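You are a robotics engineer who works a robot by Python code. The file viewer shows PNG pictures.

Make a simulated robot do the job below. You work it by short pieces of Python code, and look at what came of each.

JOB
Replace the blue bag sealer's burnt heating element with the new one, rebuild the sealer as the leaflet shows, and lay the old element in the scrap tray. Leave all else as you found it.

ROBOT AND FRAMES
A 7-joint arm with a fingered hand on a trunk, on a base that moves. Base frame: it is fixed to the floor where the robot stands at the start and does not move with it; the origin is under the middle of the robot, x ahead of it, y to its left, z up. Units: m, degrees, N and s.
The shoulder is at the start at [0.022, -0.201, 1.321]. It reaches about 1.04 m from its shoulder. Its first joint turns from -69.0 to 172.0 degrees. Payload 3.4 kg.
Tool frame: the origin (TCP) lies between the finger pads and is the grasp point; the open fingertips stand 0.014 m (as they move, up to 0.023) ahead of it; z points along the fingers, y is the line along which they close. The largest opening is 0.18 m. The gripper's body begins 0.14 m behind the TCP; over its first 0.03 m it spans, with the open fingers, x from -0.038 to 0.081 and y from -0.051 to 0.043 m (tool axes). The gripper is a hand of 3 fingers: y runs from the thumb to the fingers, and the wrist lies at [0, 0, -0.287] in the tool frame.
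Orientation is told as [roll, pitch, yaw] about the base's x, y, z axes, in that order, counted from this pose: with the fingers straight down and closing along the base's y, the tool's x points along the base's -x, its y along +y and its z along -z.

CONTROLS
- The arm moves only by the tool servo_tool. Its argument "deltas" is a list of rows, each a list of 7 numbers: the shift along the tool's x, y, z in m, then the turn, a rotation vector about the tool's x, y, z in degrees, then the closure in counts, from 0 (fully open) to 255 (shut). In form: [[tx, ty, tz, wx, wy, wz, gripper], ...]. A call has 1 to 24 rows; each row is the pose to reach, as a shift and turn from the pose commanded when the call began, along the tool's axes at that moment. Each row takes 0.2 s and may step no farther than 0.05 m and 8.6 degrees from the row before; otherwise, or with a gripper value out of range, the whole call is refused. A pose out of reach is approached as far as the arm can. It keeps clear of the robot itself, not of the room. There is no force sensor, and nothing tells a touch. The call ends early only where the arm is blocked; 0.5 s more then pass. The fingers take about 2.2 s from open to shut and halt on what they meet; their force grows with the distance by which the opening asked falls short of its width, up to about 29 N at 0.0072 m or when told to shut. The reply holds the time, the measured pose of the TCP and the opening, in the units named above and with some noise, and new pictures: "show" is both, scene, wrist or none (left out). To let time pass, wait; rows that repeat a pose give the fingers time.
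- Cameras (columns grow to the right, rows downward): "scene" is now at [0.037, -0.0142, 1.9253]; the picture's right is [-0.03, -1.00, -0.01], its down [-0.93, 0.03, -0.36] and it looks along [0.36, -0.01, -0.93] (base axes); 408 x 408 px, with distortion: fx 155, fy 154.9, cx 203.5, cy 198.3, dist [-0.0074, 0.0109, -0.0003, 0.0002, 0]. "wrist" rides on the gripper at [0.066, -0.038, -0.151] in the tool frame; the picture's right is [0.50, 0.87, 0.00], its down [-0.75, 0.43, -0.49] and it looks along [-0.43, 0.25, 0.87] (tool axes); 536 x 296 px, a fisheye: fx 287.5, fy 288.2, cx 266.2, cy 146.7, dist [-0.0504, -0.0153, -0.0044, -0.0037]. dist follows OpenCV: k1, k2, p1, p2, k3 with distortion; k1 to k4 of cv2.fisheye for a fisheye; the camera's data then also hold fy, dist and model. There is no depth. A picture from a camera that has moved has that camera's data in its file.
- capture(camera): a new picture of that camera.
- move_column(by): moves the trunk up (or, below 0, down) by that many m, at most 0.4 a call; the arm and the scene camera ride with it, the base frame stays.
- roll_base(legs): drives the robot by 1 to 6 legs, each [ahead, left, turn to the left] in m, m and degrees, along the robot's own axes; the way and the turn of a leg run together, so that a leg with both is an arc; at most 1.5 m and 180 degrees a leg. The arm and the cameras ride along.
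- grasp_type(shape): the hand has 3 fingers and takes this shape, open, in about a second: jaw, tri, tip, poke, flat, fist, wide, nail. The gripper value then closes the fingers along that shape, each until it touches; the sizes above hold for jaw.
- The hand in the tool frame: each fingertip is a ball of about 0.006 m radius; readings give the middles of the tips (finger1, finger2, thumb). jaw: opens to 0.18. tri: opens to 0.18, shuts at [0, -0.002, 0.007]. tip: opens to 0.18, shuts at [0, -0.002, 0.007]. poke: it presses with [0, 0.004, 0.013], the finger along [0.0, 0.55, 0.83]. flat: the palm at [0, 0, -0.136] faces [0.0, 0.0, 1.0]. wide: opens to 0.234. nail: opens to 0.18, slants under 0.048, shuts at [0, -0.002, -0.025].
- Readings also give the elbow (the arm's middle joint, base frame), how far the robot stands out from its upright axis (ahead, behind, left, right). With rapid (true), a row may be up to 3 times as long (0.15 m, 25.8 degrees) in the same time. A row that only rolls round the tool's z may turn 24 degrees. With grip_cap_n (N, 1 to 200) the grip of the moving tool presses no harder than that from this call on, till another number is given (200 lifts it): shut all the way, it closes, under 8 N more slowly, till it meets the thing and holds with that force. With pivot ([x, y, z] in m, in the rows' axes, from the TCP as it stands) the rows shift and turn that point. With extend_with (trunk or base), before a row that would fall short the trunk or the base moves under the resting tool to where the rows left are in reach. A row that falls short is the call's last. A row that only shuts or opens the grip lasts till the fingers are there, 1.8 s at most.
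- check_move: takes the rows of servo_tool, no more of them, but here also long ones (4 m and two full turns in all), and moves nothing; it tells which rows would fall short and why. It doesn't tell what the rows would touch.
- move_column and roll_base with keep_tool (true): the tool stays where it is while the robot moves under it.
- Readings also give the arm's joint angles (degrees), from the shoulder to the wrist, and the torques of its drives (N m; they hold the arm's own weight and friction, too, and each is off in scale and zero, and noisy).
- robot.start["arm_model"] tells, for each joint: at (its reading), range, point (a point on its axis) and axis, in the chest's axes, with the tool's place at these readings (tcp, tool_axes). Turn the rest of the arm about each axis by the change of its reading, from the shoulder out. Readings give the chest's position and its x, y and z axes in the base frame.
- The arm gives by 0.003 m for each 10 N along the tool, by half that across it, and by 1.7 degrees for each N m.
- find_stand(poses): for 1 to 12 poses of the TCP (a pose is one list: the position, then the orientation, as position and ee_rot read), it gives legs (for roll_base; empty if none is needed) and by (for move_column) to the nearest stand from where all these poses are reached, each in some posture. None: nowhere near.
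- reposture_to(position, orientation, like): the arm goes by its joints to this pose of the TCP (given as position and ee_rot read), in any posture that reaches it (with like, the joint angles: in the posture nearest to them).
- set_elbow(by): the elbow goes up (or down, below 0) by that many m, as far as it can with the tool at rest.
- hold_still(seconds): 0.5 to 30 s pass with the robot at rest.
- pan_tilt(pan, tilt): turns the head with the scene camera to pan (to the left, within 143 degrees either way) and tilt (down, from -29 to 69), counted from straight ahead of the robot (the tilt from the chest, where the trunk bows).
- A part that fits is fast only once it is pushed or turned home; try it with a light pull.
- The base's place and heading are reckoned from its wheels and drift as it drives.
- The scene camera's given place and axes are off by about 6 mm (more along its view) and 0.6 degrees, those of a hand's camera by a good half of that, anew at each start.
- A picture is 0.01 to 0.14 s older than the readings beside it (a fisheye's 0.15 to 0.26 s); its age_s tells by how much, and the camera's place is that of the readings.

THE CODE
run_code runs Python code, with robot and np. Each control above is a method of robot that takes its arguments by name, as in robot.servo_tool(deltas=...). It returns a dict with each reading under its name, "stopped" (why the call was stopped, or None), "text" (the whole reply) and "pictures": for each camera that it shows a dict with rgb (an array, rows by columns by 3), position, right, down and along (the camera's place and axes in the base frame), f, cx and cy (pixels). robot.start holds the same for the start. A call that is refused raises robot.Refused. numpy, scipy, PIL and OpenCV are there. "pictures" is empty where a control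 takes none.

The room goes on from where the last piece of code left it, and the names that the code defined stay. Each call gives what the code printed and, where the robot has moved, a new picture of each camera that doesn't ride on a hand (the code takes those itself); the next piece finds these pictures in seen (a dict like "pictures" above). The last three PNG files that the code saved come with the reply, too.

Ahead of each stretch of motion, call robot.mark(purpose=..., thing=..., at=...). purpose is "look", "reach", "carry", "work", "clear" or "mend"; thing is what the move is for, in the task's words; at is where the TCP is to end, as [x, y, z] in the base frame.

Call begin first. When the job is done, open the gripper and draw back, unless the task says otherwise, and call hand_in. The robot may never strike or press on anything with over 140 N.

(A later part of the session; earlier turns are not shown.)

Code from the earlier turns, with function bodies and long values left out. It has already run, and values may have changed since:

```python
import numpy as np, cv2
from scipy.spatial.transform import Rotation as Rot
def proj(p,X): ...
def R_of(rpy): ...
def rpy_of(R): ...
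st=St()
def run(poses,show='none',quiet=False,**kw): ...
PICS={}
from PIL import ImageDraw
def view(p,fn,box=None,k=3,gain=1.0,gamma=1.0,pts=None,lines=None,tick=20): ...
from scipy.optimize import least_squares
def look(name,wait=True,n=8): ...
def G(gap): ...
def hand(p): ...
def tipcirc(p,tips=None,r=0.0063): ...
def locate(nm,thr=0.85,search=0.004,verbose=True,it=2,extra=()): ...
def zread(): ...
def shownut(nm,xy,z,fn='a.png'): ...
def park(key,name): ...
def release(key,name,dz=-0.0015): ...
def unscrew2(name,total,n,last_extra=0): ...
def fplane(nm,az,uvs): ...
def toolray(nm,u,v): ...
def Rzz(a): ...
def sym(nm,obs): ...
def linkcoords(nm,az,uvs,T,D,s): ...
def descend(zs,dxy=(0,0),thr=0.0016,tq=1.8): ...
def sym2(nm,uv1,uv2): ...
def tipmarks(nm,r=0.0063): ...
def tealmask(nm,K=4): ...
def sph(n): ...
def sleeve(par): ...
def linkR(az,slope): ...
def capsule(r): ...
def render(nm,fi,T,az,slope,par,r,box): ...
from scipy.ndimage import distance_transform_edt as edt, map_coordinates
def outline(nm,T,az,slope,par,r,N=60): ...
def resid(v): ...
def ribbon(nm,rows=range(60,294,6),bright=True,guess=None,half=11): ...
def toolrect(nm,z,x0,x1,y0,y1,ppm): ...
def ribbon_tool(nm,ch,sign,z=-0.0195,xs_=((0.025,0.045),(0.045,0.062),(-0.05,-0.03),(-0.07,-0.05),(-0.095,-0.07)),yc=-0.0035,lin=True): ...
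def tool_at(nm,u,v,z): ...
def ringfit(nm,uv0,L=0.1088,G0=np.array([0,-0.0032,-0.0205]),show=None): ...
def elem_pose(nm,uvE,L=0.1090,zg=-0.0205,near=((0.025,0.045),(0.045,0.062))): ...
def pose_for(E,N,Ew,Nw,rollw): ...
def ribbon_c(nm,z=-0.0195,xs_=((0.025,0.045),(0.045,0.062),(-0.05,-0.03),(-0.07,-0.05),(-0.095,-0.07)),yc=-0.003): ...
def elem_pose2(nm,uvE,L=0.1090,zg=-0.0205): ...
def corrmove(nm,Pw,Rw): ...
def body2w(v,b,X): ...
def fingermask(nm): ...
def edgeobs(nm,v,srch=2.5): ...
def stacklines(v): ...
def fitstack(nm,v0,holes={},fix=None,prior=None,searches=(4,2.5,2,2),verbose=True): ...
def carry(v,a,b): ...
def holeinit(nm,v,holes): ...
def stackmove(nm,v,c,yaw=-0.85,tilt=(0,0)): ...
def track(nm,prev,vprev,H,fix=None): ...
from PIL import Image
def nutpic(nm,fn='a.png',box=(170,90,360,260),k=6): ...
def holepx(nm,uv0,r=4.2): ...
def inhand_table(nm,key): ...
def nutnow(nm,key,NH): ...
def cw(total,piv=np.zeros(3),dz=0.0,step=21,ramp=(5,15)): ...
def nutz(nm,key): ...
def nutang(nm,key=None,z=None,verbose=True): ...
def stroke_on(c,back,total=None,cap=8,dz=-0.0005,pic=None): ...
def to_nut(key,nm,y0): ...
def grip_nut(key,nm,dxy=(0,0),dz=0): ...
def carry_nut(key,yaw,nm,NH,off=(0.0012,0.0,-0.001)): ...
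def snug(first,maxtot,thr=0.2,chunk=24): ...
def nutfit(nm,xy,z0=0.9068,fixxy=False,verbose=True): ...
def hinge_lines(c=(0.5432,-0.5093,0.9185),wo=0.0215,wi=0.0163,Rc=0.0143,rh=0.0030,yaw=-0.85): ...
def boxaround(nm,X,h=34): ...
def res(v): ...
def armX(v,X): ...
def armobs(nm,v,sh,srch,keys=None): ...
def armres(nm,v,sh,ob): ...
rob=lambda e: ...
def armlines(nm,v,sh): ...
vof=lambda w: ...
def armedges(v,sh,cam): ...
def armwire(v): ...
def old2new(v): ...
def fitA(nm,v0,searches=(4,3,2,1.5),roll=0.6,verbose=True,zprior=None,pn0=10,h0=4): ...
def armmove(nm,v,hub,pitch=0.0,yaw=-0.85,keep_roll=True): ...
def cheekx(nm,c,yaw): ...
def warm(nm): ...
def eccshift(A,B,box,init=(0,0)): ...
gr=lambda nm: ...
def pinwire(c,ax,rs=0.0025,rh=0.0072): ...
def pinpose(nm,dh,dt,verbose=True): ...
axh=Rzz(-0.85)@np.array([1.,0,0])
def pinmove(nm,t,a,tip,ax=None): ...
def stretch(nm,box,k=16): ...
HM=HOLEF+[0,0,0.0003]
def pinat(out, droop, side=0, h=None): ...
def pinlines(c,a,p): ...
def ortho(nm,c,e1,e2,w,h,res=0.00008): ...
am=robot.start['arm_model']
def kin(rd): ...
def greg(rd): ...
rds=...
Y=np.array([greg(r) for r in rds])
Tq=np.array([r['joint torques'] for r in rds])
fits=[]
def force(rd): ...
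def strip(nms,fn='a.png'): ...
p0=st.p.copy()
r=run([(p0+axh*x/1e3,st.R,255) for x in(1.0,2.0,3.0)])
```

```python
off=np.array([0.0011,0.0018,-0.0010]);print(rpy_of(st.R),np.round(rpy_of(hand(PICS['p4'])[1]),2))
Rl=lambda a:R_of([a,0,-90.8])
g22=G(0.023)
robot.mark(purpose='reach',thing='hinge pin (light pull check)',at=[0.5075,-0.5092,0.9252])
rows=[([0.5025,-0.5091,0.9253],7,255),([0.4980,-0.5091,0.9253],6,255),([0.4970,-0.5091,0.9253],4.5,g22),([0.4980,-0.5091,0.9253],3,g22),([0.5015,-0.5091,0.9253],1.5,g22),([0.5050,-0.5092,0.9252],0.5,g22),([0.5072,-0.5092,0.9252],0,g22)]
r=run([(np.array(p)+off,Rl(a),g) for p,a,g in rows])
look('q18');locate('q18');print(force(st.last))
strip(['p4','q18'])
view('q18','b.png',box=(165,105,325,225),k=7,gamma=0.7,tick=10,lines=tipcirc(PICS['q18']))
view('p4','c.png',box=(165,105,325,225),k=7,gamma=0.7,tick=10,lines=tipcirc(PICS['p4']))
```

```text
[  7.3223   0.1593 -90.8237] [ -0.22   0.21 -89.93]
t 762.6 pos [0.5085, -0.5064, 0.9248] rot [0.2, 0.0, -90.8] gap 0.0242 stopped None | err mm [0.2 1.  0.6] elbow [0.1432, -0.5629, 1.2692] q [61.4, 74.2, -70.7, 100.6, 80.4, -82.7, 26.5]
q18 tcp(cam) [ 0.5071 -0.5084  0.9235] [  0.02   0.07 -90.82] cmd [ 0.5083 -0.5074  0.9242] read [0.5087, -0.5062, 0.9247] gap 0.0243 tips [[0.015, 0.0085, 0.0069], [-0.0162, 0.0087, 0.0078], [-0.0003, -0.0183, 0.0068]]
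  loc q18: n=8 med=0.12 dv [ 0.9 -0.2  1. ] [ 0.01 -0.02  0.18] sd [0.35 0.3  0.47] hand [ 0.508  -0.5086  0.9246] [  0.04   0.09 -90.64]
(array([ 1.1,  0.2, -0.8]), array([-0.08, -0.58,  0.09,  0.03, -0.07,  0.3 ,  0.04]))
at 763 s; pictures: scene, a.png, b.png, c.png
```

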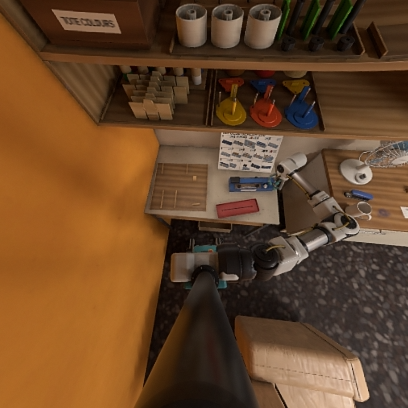

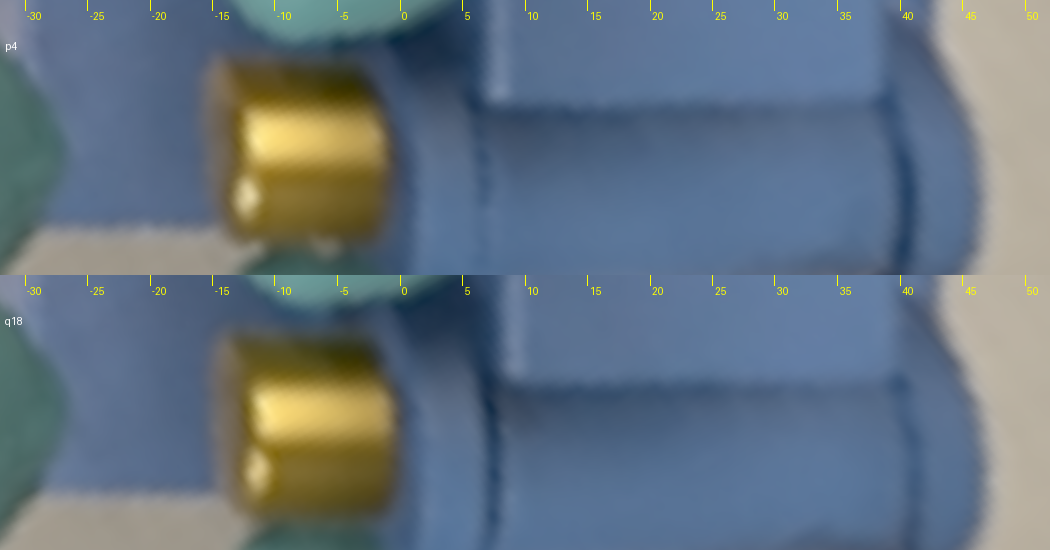

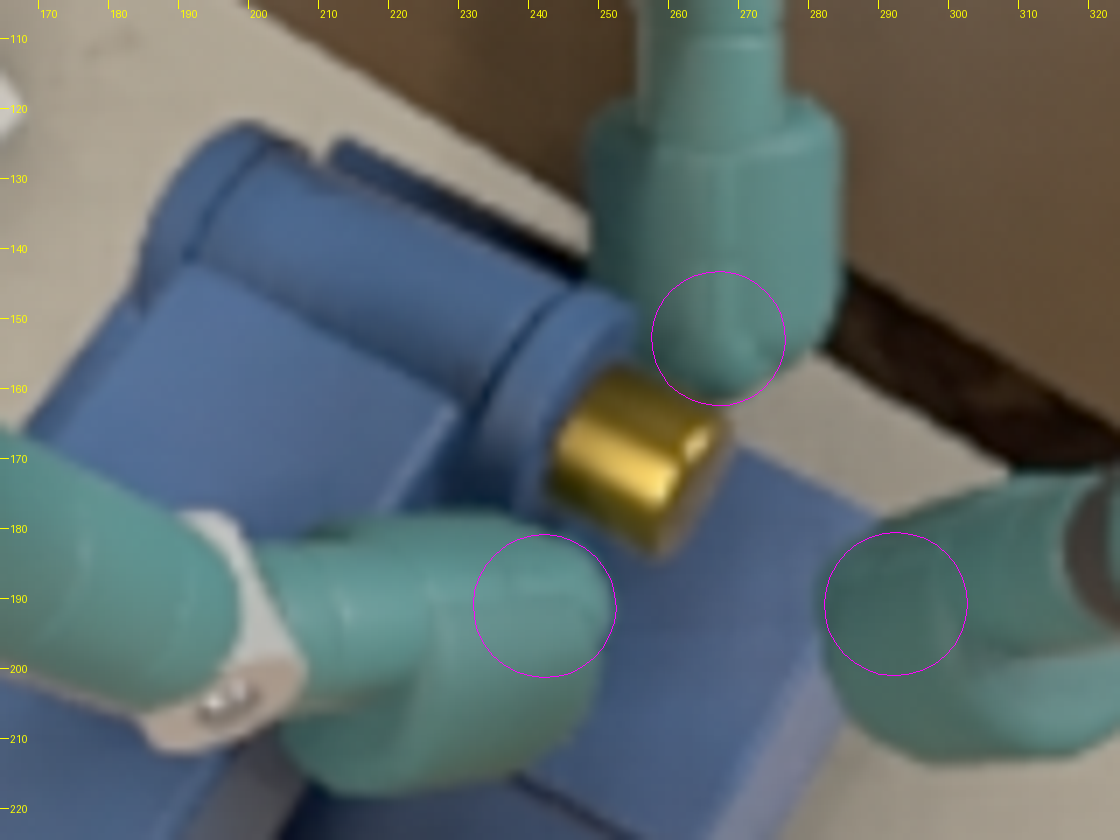

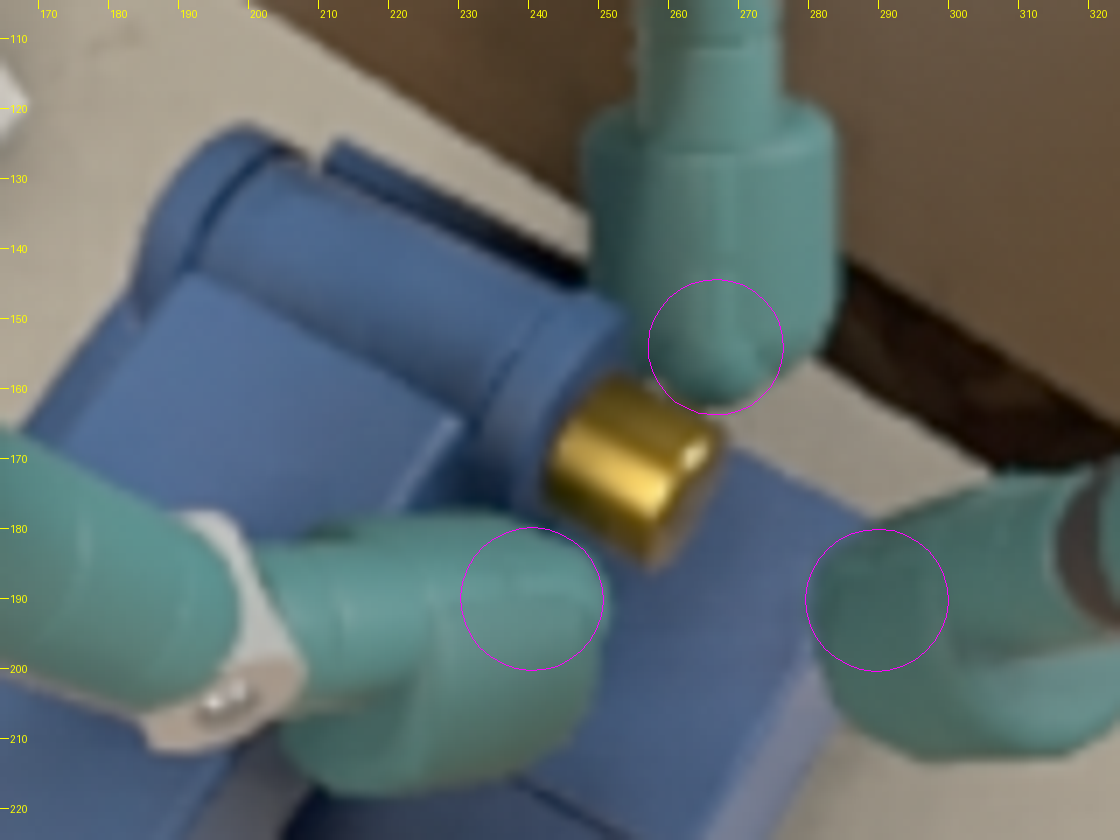

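```python
robot.mark(purpose='work',thing='hinge pin (light pull check)',at=[0.505,-0.5092,0.925])
p0=st.p+np.array([-0.0005,-0.0003,0.0003])
r=run([(p0,st.R,255),(p0,st.R,255),(p0,st.R,255)],grip_cap_n=4);print(force(r),r['fingertips'])
look('q19',wait=False);locate('q19')
r=run([(p0-axh*x/1e3,st.R,255) for x in(1.2,2.5,2.5)]);print(force(r),r['fingertips'])
look('q20',wait=False);locate('q20')
strip(['q18','q19','q20'])
for nm,box in dict(head=(241,155,258,176),cheek=(183,120,238,165)).items():
    print(nm,eccshift(gr('q18'),gr('q19'),box),eccshift(gr('q18'),gr('q20'),box))
view('q20','b.png',box=(165,105,325,225),k=7,gamma=0.7,tick=10)
```

```text
t 764.9 pos [0.5075, -0.5083, 0.9245] rot [0.1, 0.0, -90.8] gap 0.0072 stopped None | err mm [-0.3 -0.6  0. ] elbow [0.1459, -0.5647, 1.2645] q [61.3, 74.3, -70.7, 100.6, 80.4, -82.6, 26.4]
(array([-0. ,  0. ,  0.1]), array([ 0.22, -0.36,  0.04, -0.24,  0.03, -0.04,  0.02])) [[0.0113, 0.0065, 0.0068], [-0.0139, 0.0051, 0.007], [-0.0001, -0.004, 0.0066]]
q19 tcp(cam) [ 0.5061 -0.5093  0.9244] [  0.04   0.   -90.84] cmd [ 0.5078 -0.5077  0.9245] read [0.5075, -0.5083, 0.9245] gap 0.0072 tips [[0.0113, 0.0065, 0.0068], [-0.0139, 0.0051, 0.007], [-0.0001, -0.004, 0.0066]]
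  loc q19: n=7 med=0.11 dv [0.8 0.1 0.2] [ 0.01 -0.    0.12] sd [0.44 0.39 0.49] hand [ 0.5069 -0.5092  0.9246] [  0.04   0.02 -90.72]
t 765.7 pos [0.5037, -0.5066, 0.9249] rot [0.2, 0.0, -90.8] gap 0.0072 stopped None | err mm [-1.6  1.1  0.4] elbow [0.1413, -0.5647, 1.2671] q [61.1, 74.8, -70.7, 101.2, 80.4, -82.4, 26.6]
(array([-0.2,  0.1, -0.3]), array([-0.56,  0.21, -0.08,  0.07,  0.1 , -0.01, -0.04])) [[0.011, 0.0049, 0.007], [-0.0139, 0.0051, 0.007], [-0.0001, -0.004, 0.0066]]
q20 tcp(cam) [ 0.5038 -0.5093  0.9237] [  0.14   0.11 -90.88] cmd [ 0.5053 -0.5077  0.9245] read [0.5037, -0.5066, 0.9249] gap 0.0072 tips [[0.011, 0.0049, 0.007], [-0.0139, 0.0051, 0.007], [-0.0001, -0.004, 0.0066]]
  loc q20: n=7 med=0.13 dv [1.2 0.2 0.4] [-0.03 -0.01  0.13] sd [0.46 0.41 0.49] hand [ 0.505  -0.5091  0.9241] [  0.15   0.07 -90.75]
head (array([0.3562, 0.7541]), 0.969) (array([0.2925, 0.6921]), 0.957)
cheek (array([-1.4106,  0.3732]), 0.989) (array([-3.4495, -0.8507]), 0.983)
at 766 s; pictures: scene, a.png, b.png
```

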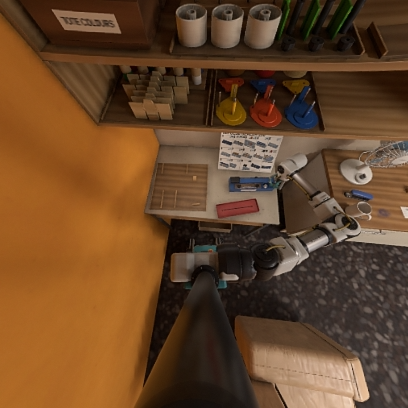

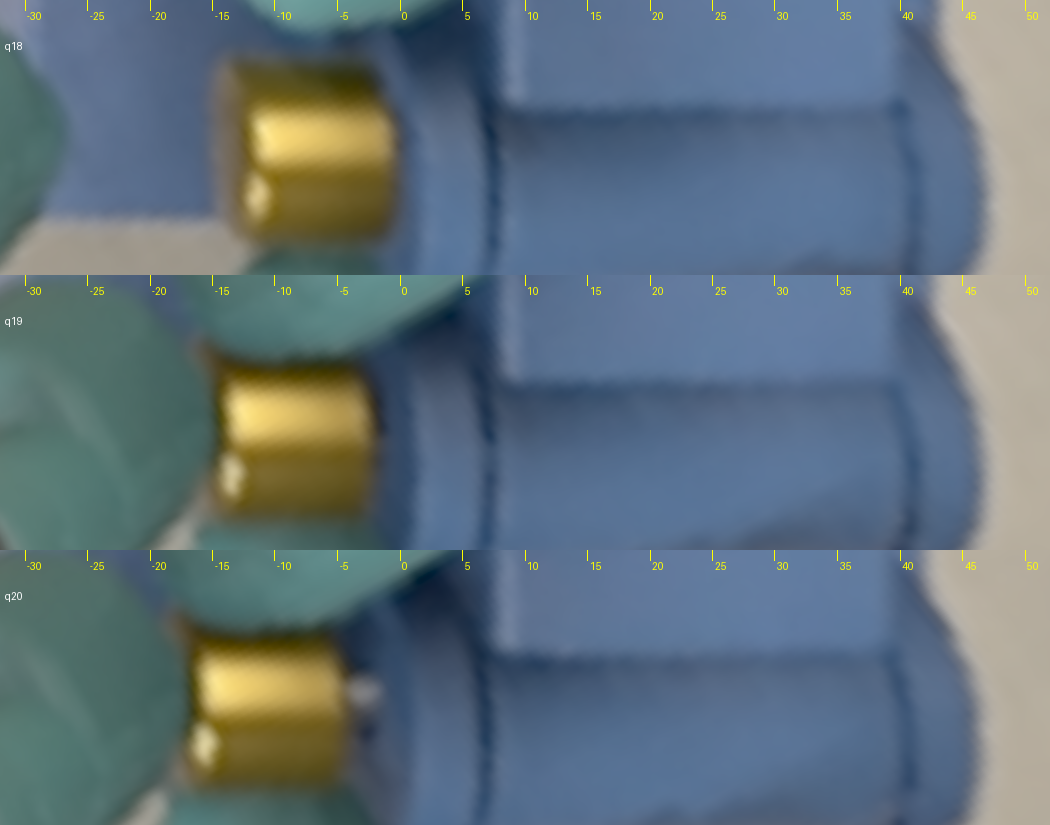

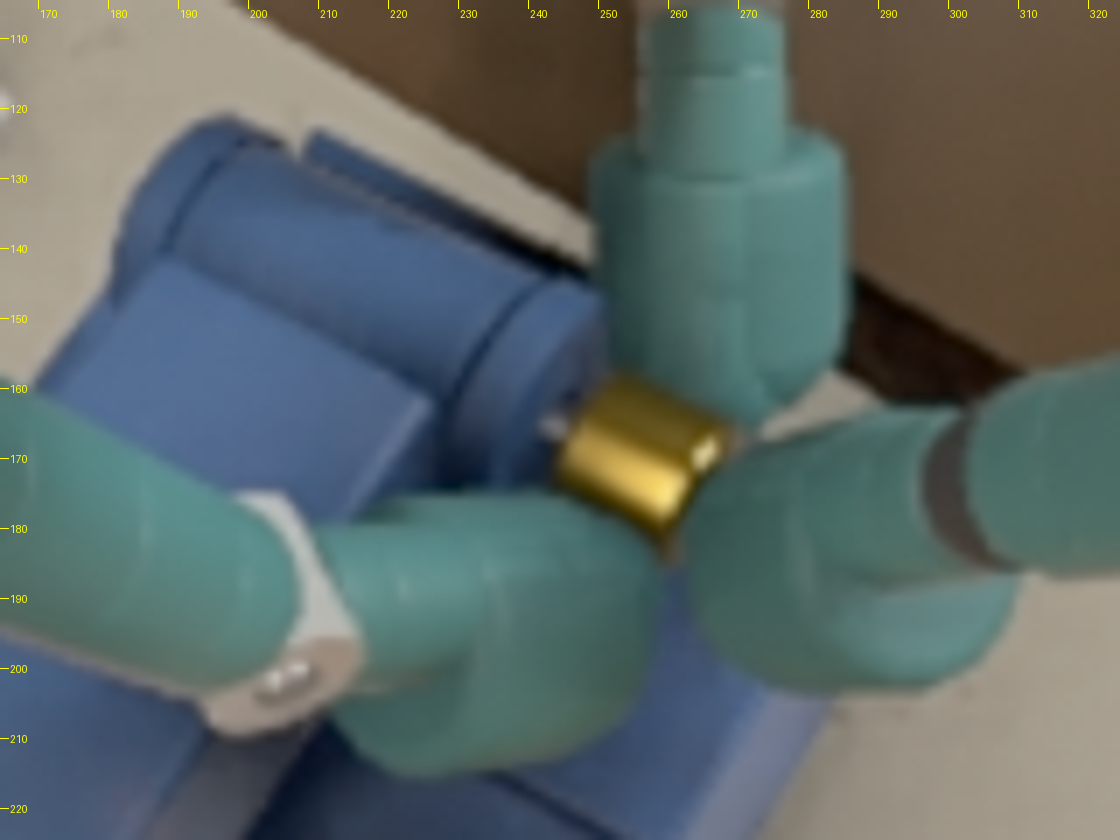

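```python
for k in ['p3','p4','p5','p6','p7','p8']:
    print(k,np.round(hand(PICS[k])[0],4),PICS[k]['read']['position'],PICS[k]['read']['time_s'],PICS[k]['read']['fingertips'],force(PICS[k]['read'])[0])
for nm,box in dict(head=(241,155,258,176),cheek=(183,120,238,165),leaf=(20,20,90,200),knob=(205,228,245,265),far=(420,20,520,200)).items():
    print(nm,eccshift(gr('p4'),gr('p5'),box),eccshift(gr('q18'),gr('q19'),box),eccshift(gr('q18'),gr('q20'),box))
print('head p5->p6',eccshift(gr('p5'),gr('p6'),(247,158,264,178)))
strip(['p4','p5','p6','q19'])
print(list(PICS.keys()))
```

```text
p3 [ 0.5004 -0.5079  0.9241] [0.5007, -0.5062, 0.9237] 13.6 [[0.0049, 0.0027, 0.008], [-0.0079, 0.0031, 0.0084], [0.0004, -0.0062, 0.0079]] [ 2.  -0.  -0.9]
p4 [ 0.5073 -0.5094  0.9254] [0.5092, -0.5067, 0.9256] 16.6 [[0.015, 0.0098, 0.0068], [-0.0147, 0.0081, 0.0065], [-0.0003, -0.0165, 0.008]] [ 0.4 -0.  -0.3]
p5 [ 0.5066 -0.509   0.9249] [0.5093, -0.5067, 0.9255] 18.7 [[0.0108, 0.005, 0.007], [-0.0127, 0.0059, 0.0069], [0.0002, -0.0033, 0.0064]] [-0.3  0.   0.2]
p6 [ 0.4958 -0.5106  0.9244] [0.4971, -0.5091, 0.9248] 20.4 [[0.0107, 0.0042, 0.0071], [-0.0114, 0.0051, 0.0074], [0.0005, -0.0034, 0.005]] [ 0.  -0.4 -0.5]
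p7 [ 0.4983 -0.5111  0.9244] [0.4991, -0.5078, 0.9255] 24.9 [[0.0107, 0.0058, 0.0059], [-0.012, 0.005, 0.0078], [-0.0001, -0.0033, 0.0058]] [-0.  -0.2 -0.1]
p8 [ 0.4531 -0.5107  0.9246] [0.4539, -0.5095, 0.9248] 27.6 [[0.0106, 0.0069, 0.0069], [-0.0112, 0.0046, 0.0063], [-0.0001, -0.0033, 0.0058]] [ 0.1 -0.2 -0.4]
head (array([ 1.1913, -0.267 ]), 0.988) (array([0.3562, 0.7541]), 0.969) (array([0.2925, 0.6921]), 0.957)
cheek (array([ 0.2928, -0.195 ]), 0.992) (array([-1.4106,  0.3732]), 0.989) (array([-3.4495, -0.8507]), 0.983)
leaf (array([ 0.0656, -0.1242]), 0.999) (array([-0.8117,  0.3929]), 0.997) (array([-1.5289, -0.3097]), 0.992)
knob (array([ 0.2798, -0.1642]), 0.99) (array([-1.4804,  0.4574]), 0.989) (array([-3.6656, -0.883 ]), 0.991)
far (array([ 0.0892, -0.0704]), 0.891) (array([-0.1165, -0.0033]), 0.887) (array([-0.3774, -0.3599]), 0.881)
head p5->p6 (array([-0.0947, -0.0476]), 0.979)
['leaf1', 's1', 'w0', 'p1', 'p1b', 'p1c', 'p2', 'p2b', 'p3', 'p4', 'p5', 'p6', 'p7', 'p8', 'b1', 'b2', 'b3', 'b4', 'b5', 'a1', 'a2', 'a3', 'a4', 'a5', 'a6', 'a7', 'a8', 'a9', 'a10', 'a11', 'a12', 'a13', 'a14', 'a15', 'n1', 'n2', 'n3', 'n4', 'n5', 'n6', 'n7', 'n8', 'n9', 'n10', 'n11', 'n12', 'n13', 'n14', 'n15', 'n16', 'n17', 'n18', 'n19', 'n20', 'n21', 'n22', 'n23', 'relBL', 'n24', 'n25', 'n26', 'fr_chk', 'n27', 'n28', 'relFR', 'n29', 'n30', 'n31', 'n32', 'relBR', 'c1', 'c2', 'c3', 'c4', 'c5', 'c6', 'c7', 'c8', 'c9', 'c10', 'c11', 'c12', 'c13', 'c14', 'c15', 'c16', 'c17', 'c18', 'c19', 'c20', 'c21', 'e1', 'e2', 'e3', 'e4', 'e5', 'e6', 'e7', 'e8', 'e9', 'e10', 'e11', 'e12', 'e13', 'e14', 'e15', 'e16', 'e17', 's2', 's3', 's4', 's5', 's6', 's7', 's8', 's9', 's10', 's11', 'm1', 'm2', 'm3', 'm4', 'm5', 'm6', 'm7', 'm8', 'm9', 'm10a', 'm10', 'm11a', 'm11', 'm12', 'm13', 'm14', 'm15', 'm16',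 'm17', 'm18', 'm19', 'm20', 'm210', 'm211', 'm212', 'm22', 'm23a', 'm23', 'm24', 'm25', 'm26', 'm27', 'm28', 'm29', 'm300', 'm301', 'm302', 'm31', 'm32', 'm33', 'm34', 'm35', 'm36', 'm37', 'm38', 'm390', 'm391', 'm392', 'm393', 'm40', 'm41', 'r1', 'r2', 'r3', 'r4', 'r5', 'r6', 'r7', 'r8', 'r9', 'r10', 'r11', 'q1', 'q2', 'q3', 'q4', 'q5', 'q6', 'q7', 'q8', 'q9', 'q10', 'q11', 'q12', 'q13', 'q14', 'q15', 'q16', 'q17', 'q18', 'q19', 'q20']
at 766 s; pictures: a.png
```

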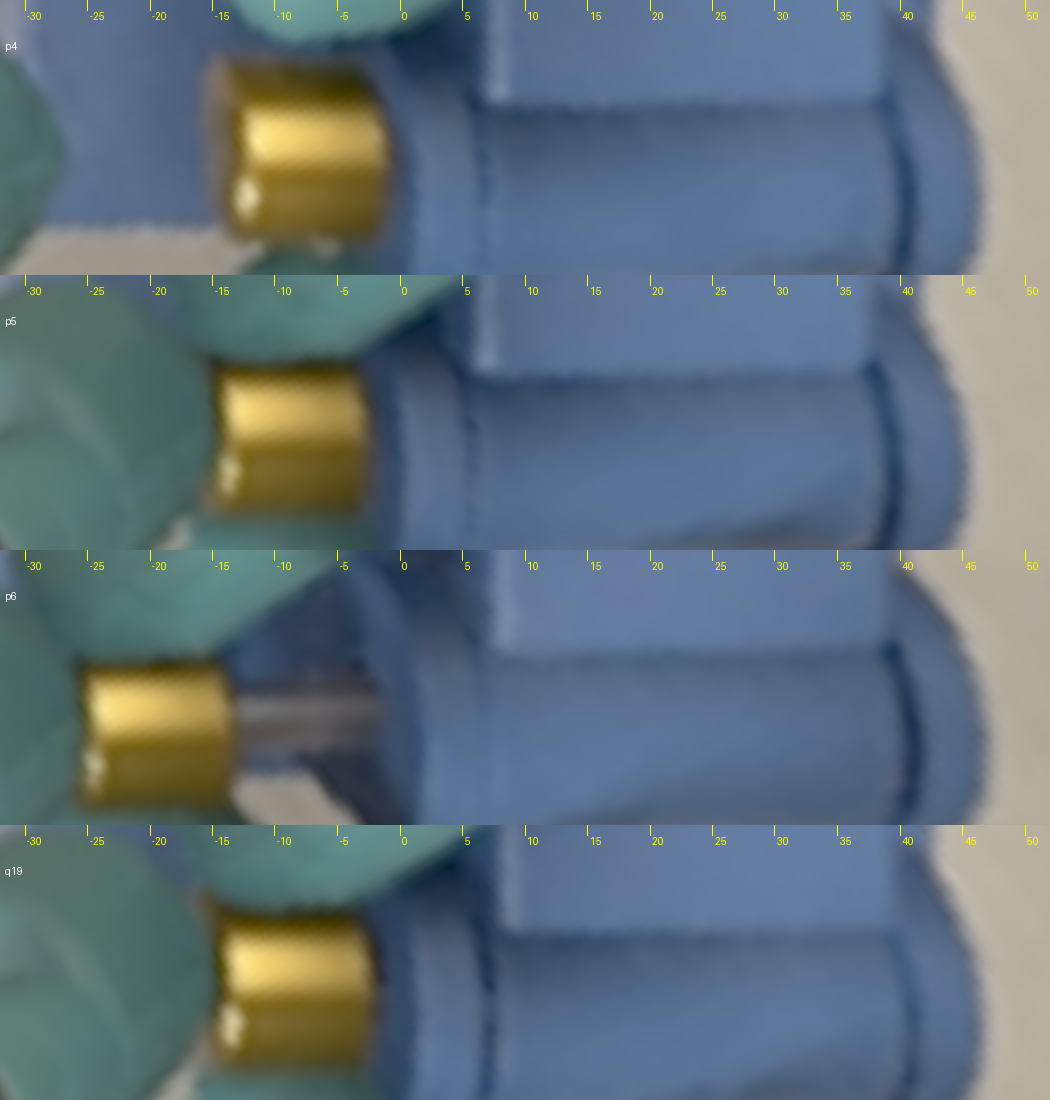

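```python
import glob;print(sorted(glob.glob('*.png'))[:80])
view('leaf1','a.png',k=2.5,gamma=0.9) if PICS['leaf1']['rgb'].shape[1]>450 else None
view('n1','b.png',k=2.5,gamma=0.9)
view('a1','c.png',k=2.5,gamma=0.9)
```

```text
['a.png', 'b.png', 'c.png', 'cur.png']
at 766 s; pictures: a.png, b.png, c.png
```

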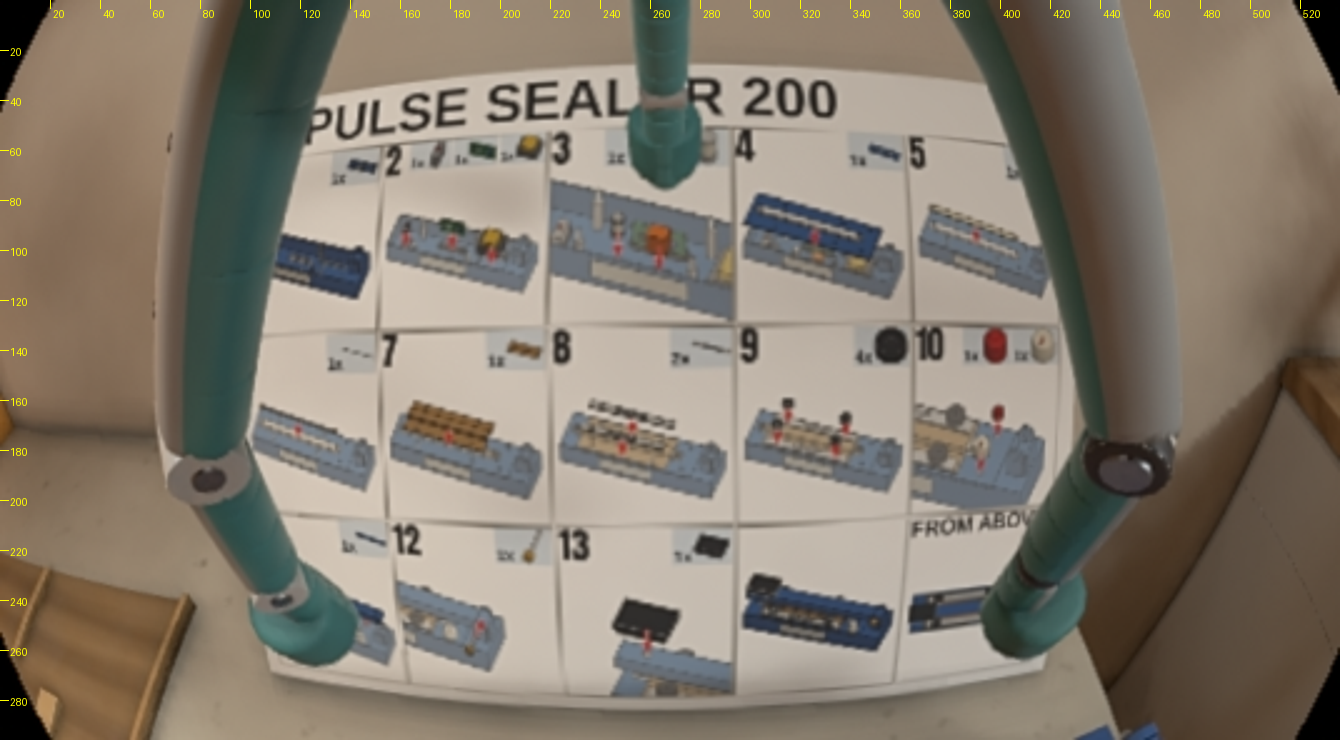

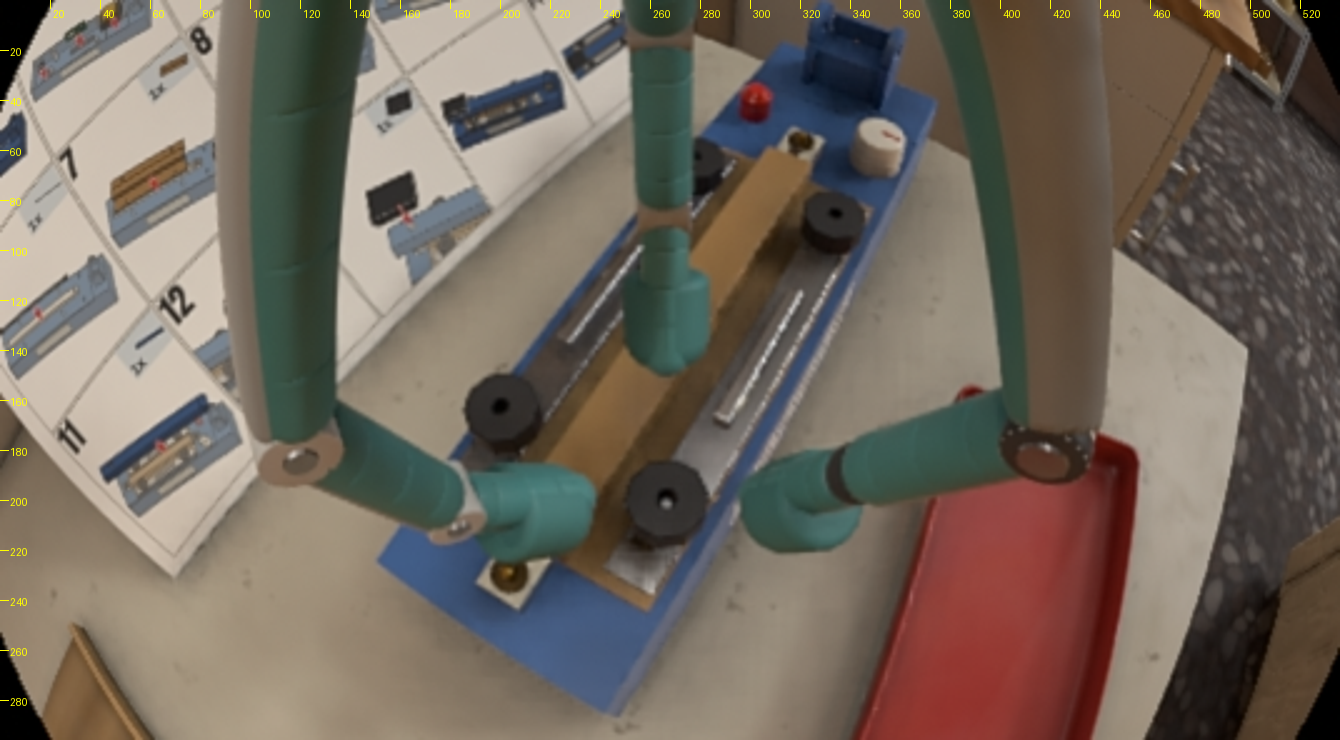

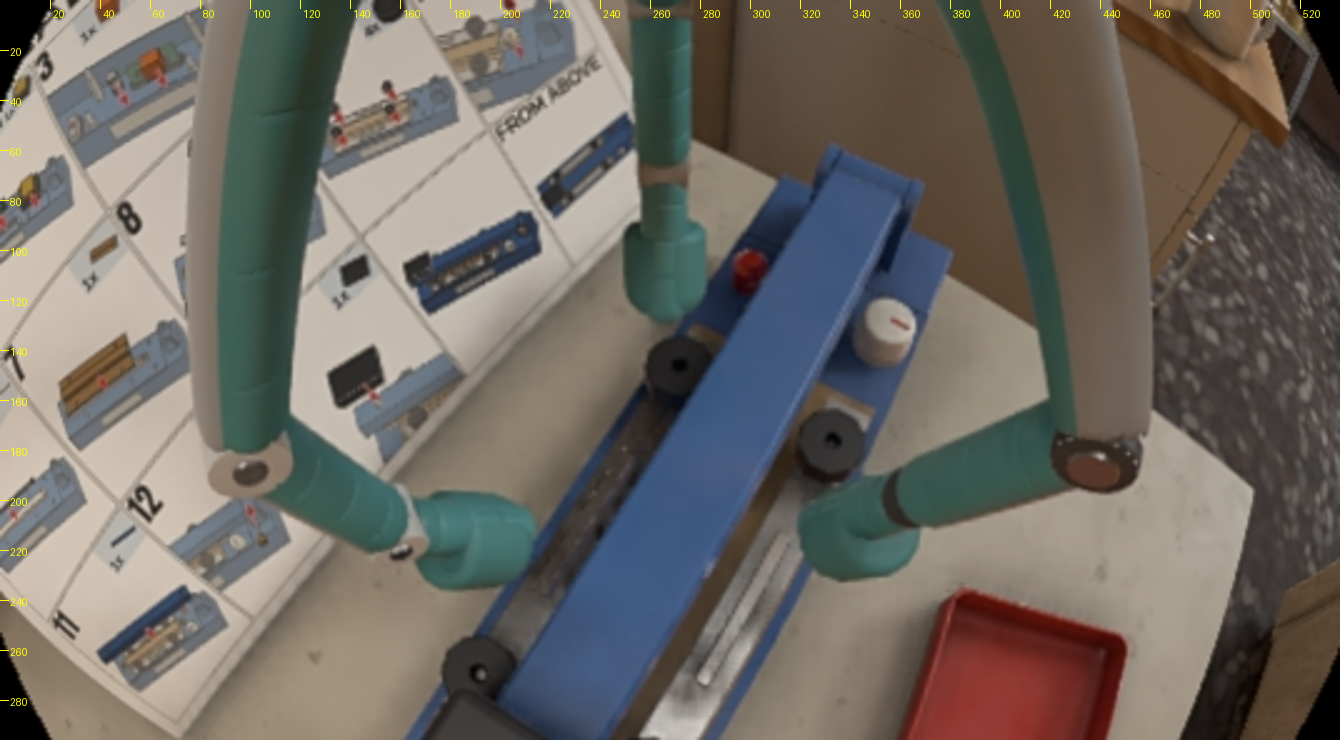

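```python
def prof(nm,c0,ax,r,ths,ss,ch):
    p=PICS[nm];a=p['rgb'].astype(np.float32);I=ch(a);ey=np.cross([0,0,1],ax);out=[]
    for s in ss:
        X=c0+ax*s+r*(np.outer(np.cos(ths),[0,0,1])+np.outer(np.sin(ths),ey));uv=proj(p,X)
        out.append(map_coordinates(I,[uv[:,1],uv[:,0]],order=3).mean())
    return np.array(out)
def edge(ss,f,sign):
    g=sign*np.gradient(f,ss);i=np.argmax(g);m=(g>0.5*g[i])&(np.abs(ss-ss[i])<0.0015);return (ss[m]*g[m]).sum()/g[m].sum()
ss=np.arange(-0.007,0.004,0.0001)
lum=lambda a:a.mean(2);blue=lambda a:(a[...,2]-a[...,0])/(a.sum(2)+30)
ax0=np.array([1,0,0.])
for nm in ['p1','p2','p2b','p3','p4','p5','q15','q16','q17','q18','q19','q20']:
    ax=axh;res_=[]
    for th in (np.radians(np.linspace(-25,5,9)),np.radians(np.linspace(5,35,9))):
        h=edge(ss,prof(nm,HM,ax,0.0068,th,ss,blue),1)
        s2=np.arange(-0.0025,0.003,0.0001);c=edge(s2,prof(nm,HM,ax,0.0123,th,s2,lum),1)
        res_+=[h*1e3,c*1e3,(c-h)*1e3]
    s3=np.arange(0.039,0.047,0.0001);far=edge(s3,prof(nm,HM,ax,0.0123,np.radians(np.linspace(-30,0,9)),s3,blue),-1)
    print(nm,np.round(res_,2),'far',round(far*1e3,2),'far-head',round(far*1e3-(res_[0]+res_[3])/2,2))
strip(['p1','p2','p2b','p3','p4','q18'])
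```

```text
p1 [-2.   -1.83  0.17 -2.94  2.86  5.81] far 41.73 far-head 44.2
code273:8: RuntimeWarning: invalid value encountered in scalar divide
  g=sign*np.gradient(f,ss);i=np.argmax(g);m=(g>0.5*g[i])&(np.abs(ss-ss[i])<0.0015);return (ss[m]*g[m]).sum()/g[m].sum()
p2 [ 0.37 -0.01 -0.37  2.09   nan   nan] far 42.5 far-head 41.27
p2b [-0.3  -0.01  0.29 -0.5  -1.55 -1.05] far 42.85 far-head 43.24
p3 [-0.87 -0.7   0.17 -1.15 -2.28 -1.13] far 42.28 far-head 43.3
p4 [-1.   -0.74  0.27 -0.69 -1.02 -0.33] far 42.38 far-head 43.23
p5 [-2.51 -1.68  0.83 -2.25 -1.7   0.54] far 41.14 far-head 43.52
q15 [-0.51 -0.53 -0.02 -0.56 -0.48  0.08] far 42.48 far-head 43.02
q16 [-1.03 -1.1  -0.07 -1.05 -0.9   0.15] far 41.89 far-head 42.93
q17 [-0.2  -0.25 -0.05 -0.46 -0.25  0.21] far 42.73 far-head 43.06
q18 [-0.46 -0.38  0.08 -0.14 -0.64 -0.5 ] far 42.65 far-head 42.95
q19 [-2.09 -0.66  1.43 -1.8  -0.64  1.16] far 42.38 far-head 44.33
q20 [-4.11 -1.05  3.06 -4.03 -0.95  3.08] far 41.93 far-head 46.0
at 766 s; pictures: a.png
```

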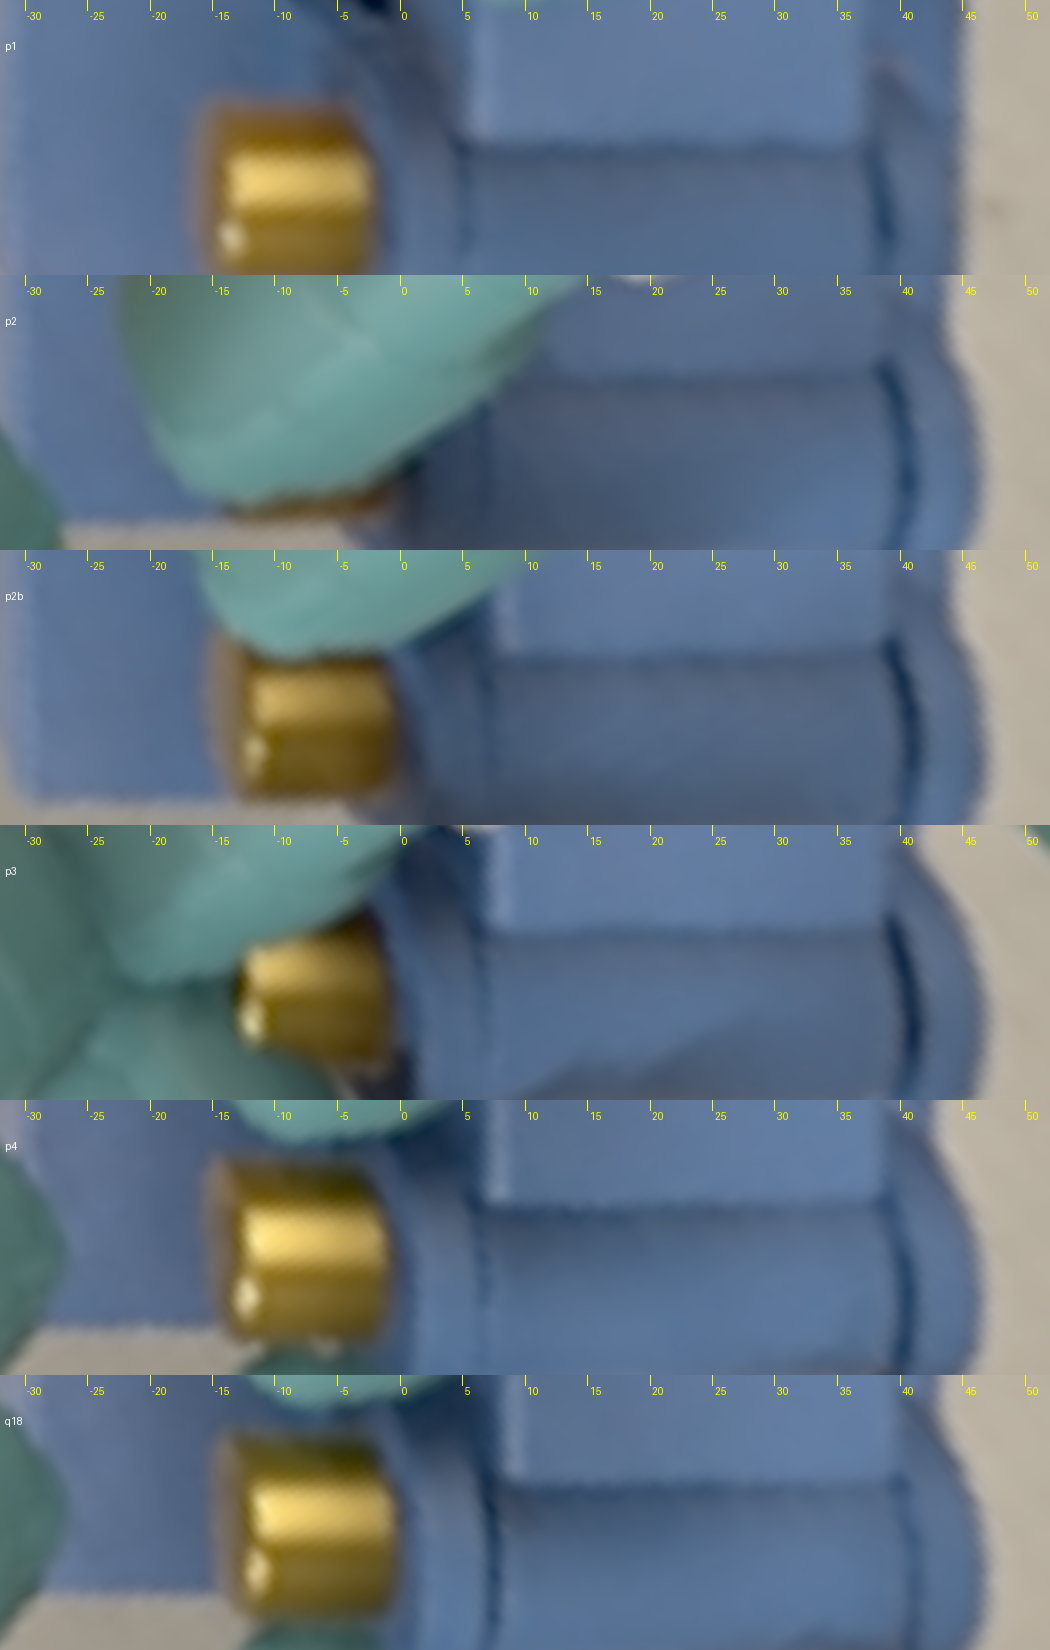

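```python
p20=st.p.copy()
robot.mark(purpose='work',thing='hinge pin (draw clear and press home again)',at=[0.510,-0.5092,0.9245])
r=run([(p20-axh*x/1e3,st.R,255) for x in(4,9,13,15)],quiet=True);print(force(r))
r=run([(p20+axh*x/1e3,st.R,255) for x in(-12,-8.5,-5.5,-2.5,0.5,3,5,6.5)],grip_cap_n=8);print(force(r),r['fingertips'])
look('q21',wait=False);locate('q21')
def seat(nm):
    th=np.radians(np.linspace(-25,5,9));h=edge(ss,prof(nm,HM,axh,0.0068,th,ss,blue),1);s3=np.arange(0.038,0.050,0.0001)
    far=edge(s3,prof(nm,HM,axh,0.0123,np.radians(np.linspace(-30,0,9)),s3,blue),-1);print(nm,'head',round(h*1e3,2),'far',round(far*1e3,2),'out',round((far-h)*1e3-43.0,2))
seat('q21');strip(['q18','q21'])
view('q21','b.png',box=(165,105,325,225),k=7,gamma=0.7,tick=10)
```

```text
(array([ 0. , -0.4, -1.4]), array([-0.74,  0.54, -0.71,  0.23, -0.1 , -0.01,  0.03]))
t 769.0 pos [0.5104, -0.5081, 0.926] rot [0.0, -0.1, -90.8] gap 0.0065 stopped None | err mm [-1.4 -0.3  1.5] elbow [0.144, -0.5616, 1.267] q [61.0, 73.8, -70.1, 99.8, 80.4, -83.0, 26.1]
(array([ 2.6, -1.6, -0. ]), array([ 1.27, -0.31,  0.9 , -1.13, -0.7 ,  0.43, -0.09])) [[0.0113, 0.005, 0.0066], [-0.012, 0.0049, 0.0069], [0.0004, -0.0037, 0.0061]]
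q21 tcp(cam) [ 0.5074 -0.5098  0.9248] [ -0.03   0.08 -90.82] cmd [ 0.5118 -0.5078  0.9245] read [0.5104, -0.5081, 0.926] gap 0.0065 tips [[0.0113, 0.005, 0.0066], [-0.012, 0.0049, 0.0069], [0.0004, -0.0037, 0.0061]]
  loc q21: n=7 med=0.13 dv [ 1.  -0.   0.2] [-0.01  0.    0.12] sd [0.44 0.39 0.49] hand [ 0.5084 -0.5099  0.9249] [ -0.03   0.07 -90.69]
q21 head -0.5 far 42.28 out -0.22
at 769 s; pictures: scene, a.png, b.png
```

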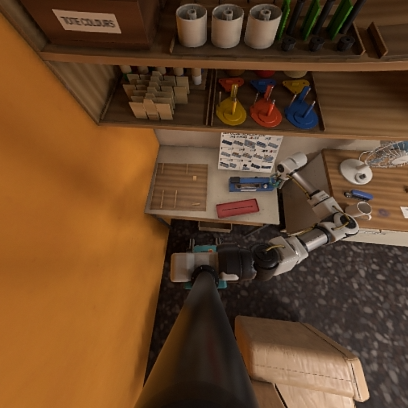

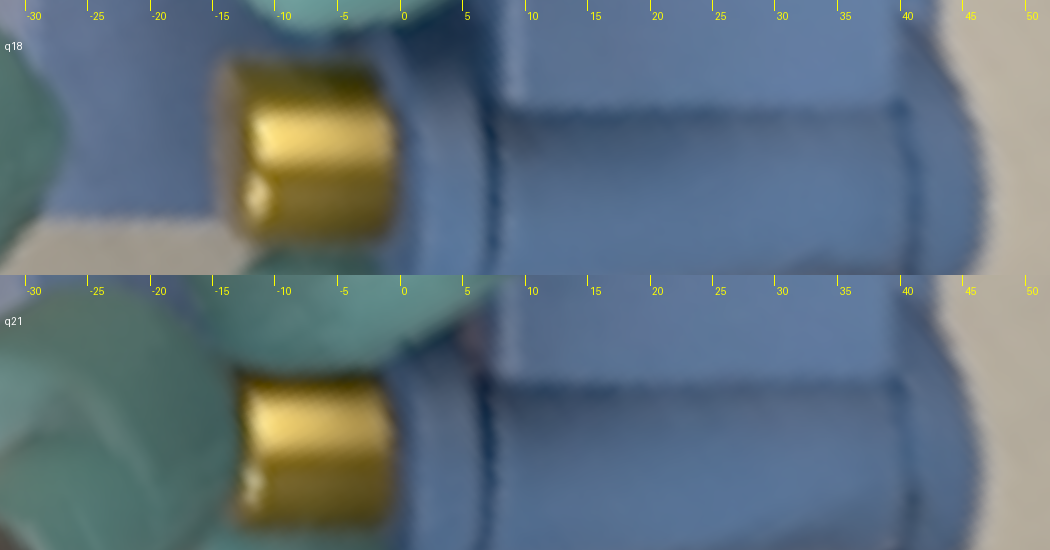

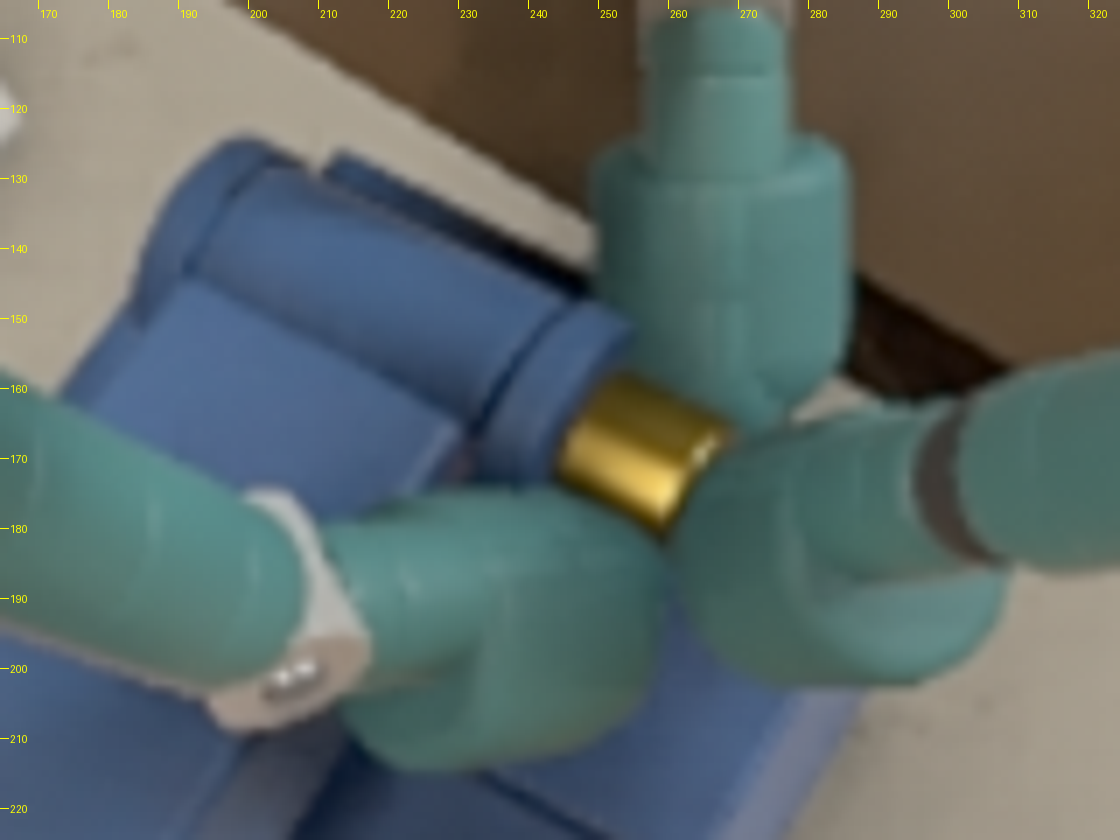

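```python
p21=st.p.copy()
r=run([(p21+axh*x/1e3+np.array([0,y/1e3,0]),st.R,255) for x,y in[(1.8,0.4),(3.6,0.7),(5,0.8)]]);print(force(r),r['fingertips'])
look('q22',wait=False);locate('q22');seat('q22')
for nm,box in dict(head=(247,158,264,178),cheek=(183,120,238,165),leaf=(20,20,90,200),far=(420,20,520,200)).items():
    print(nm,eccshift(gr('q21'),gr('q22'),box))
strip(['q21','q22'])
```

```text
t 769.9 pos [0.5109, -0.5081, 0.9257] rot [-0.2, 0.0, -90.9] gap 0.0072 stopped None | err mm [-5.9 -1.1  1.2] elbow [0.1517, -0.5577, 1.2631] q [61.3, 73.0, -70.1, 98.9, 80.3, -83.6, 25.9]
(array([ 9.5, -0.3, -1.1]), array([ 3.64, -3.  ,  2.62, -0.56, -1.23,  2.38, -0.04])) [[0.0099, 0.0032, 0.0068], [-0.0118, 0.0043, 0.0057], [-0.0006, -0.0053, 0.0074]]
q22 tcp(cam) [ 0.5118 -0.5093  0.9261] [ -0.28   0.03 -90.9 ] cmd [ 0.5168 -0.507   0.9245] read [0.5109, -0.5081, 0.9257] gap 0.0072 tips [[0.0099, 0.0032, 0.0068], [-0.0118, 0.0043, 0.0057], [-0.0006, -0.0053, 0.0074]]
  loc q22: n=7 med=0.11 dv [-0.7 -0.5 -1.3] [-0.01  0.07  0.17] sd [0.4  0.33 0.48] hand [ 0.5111 -0.5098  0.9248] [ -0.35   0.02 -90.73]
q22 head -0.14 far 42.8 out -0.07
head (array([3.3735, 1.3587]), 0.997)
cheek (array([2.6799, 0.9275]), 0.992)
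leaf (array([0.3628, 0.1954]), 0.987)
far (array([-0.3589,  0.3544]), 0.974)
at 770 s; pictures: scene, a.png
```

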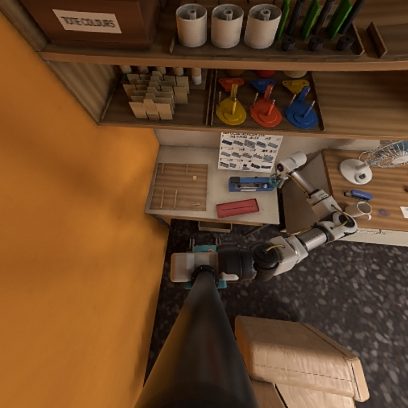

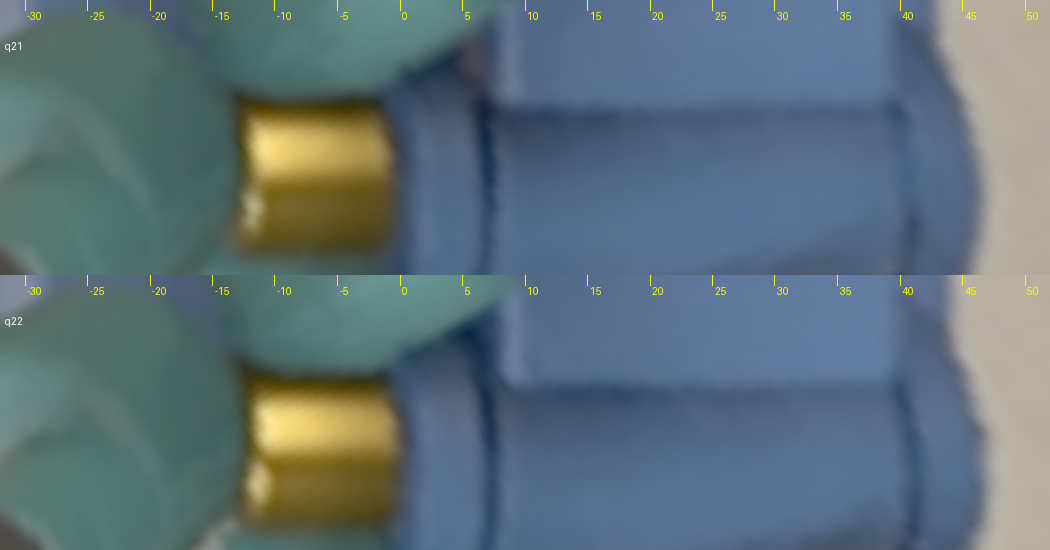

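```python
p22=st.p.copy()
r=run([(p22+axh*x/1e3,st.R,255) for x in(2,4)],grip_cap_n=11);print(force(r),r['fingertips'])
look('q23',wait=False);locate('q23');seat('q23')
for nm,box in dict(head=(247,158,264,178),cheek=(183,120,238,165),leaf=(20,20,90,200),far=(420,20,520,200)).items():
    print(nm,eccshift(gr('q22'),gr('q23'),box))
strip(['q22','q23'])
```

```text
t 770.6 pos [0.5132, -0.5073, 0.9242] rot [-0.4, -0.1, -90.9] gap 0.0082 stopped None | err mm [-7.6 -0.2 -0.3] elbow [0.1496, -0.56, 1.2617] q [61.3, 72.6, -70.1, 98.4, 80.2, -83.8, 25.8]
(array([12.9,  0. , -1.8]), array([ 4.34, -4.17,  3.51, -0.35, -1.54,  3.31, -0.07])) [[0.0102, 0.0022, 0.0051], [-0.0116, 0.003, 0.0061], [-0.0002, -0.0059, 0.0068]]
q23 tcp(cam) [ 0.5129 -0.5095  0.9242] [ -0.4   -0.07 -90.92] cmd [ 0.5208 -0.5071  0.9245] read [0.5132, -0.5073, 0.9242] gap 0.0082 tips [[0.0102, 0.0022, 0.0051], [-0.0116, 0.003, 0.0061], [-0.0002, -0.0059, 0.0068]]
  loc q23: n=7 med=0.08 dv [-0.4 -0.2 -0.1] [0.02 0.02 0.16] sd [0.41 0.35 0.48] hand [ 0.5125 -0.5097  0.9241] [ -0.42  -0.05 -90.76]
q23 head -0.35 far 42.55 out -0.1
head (array([1.8802, 0.7135]), 0.998)
cheek (array([1.4101, 0.3139]), 0.995)
leaf (array([ 0.0904, -0.0784]), 0.994)
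far (array([-0.0412,  0.278 ]), 0.983)
at 771 s; pictures: scene, a.png
```

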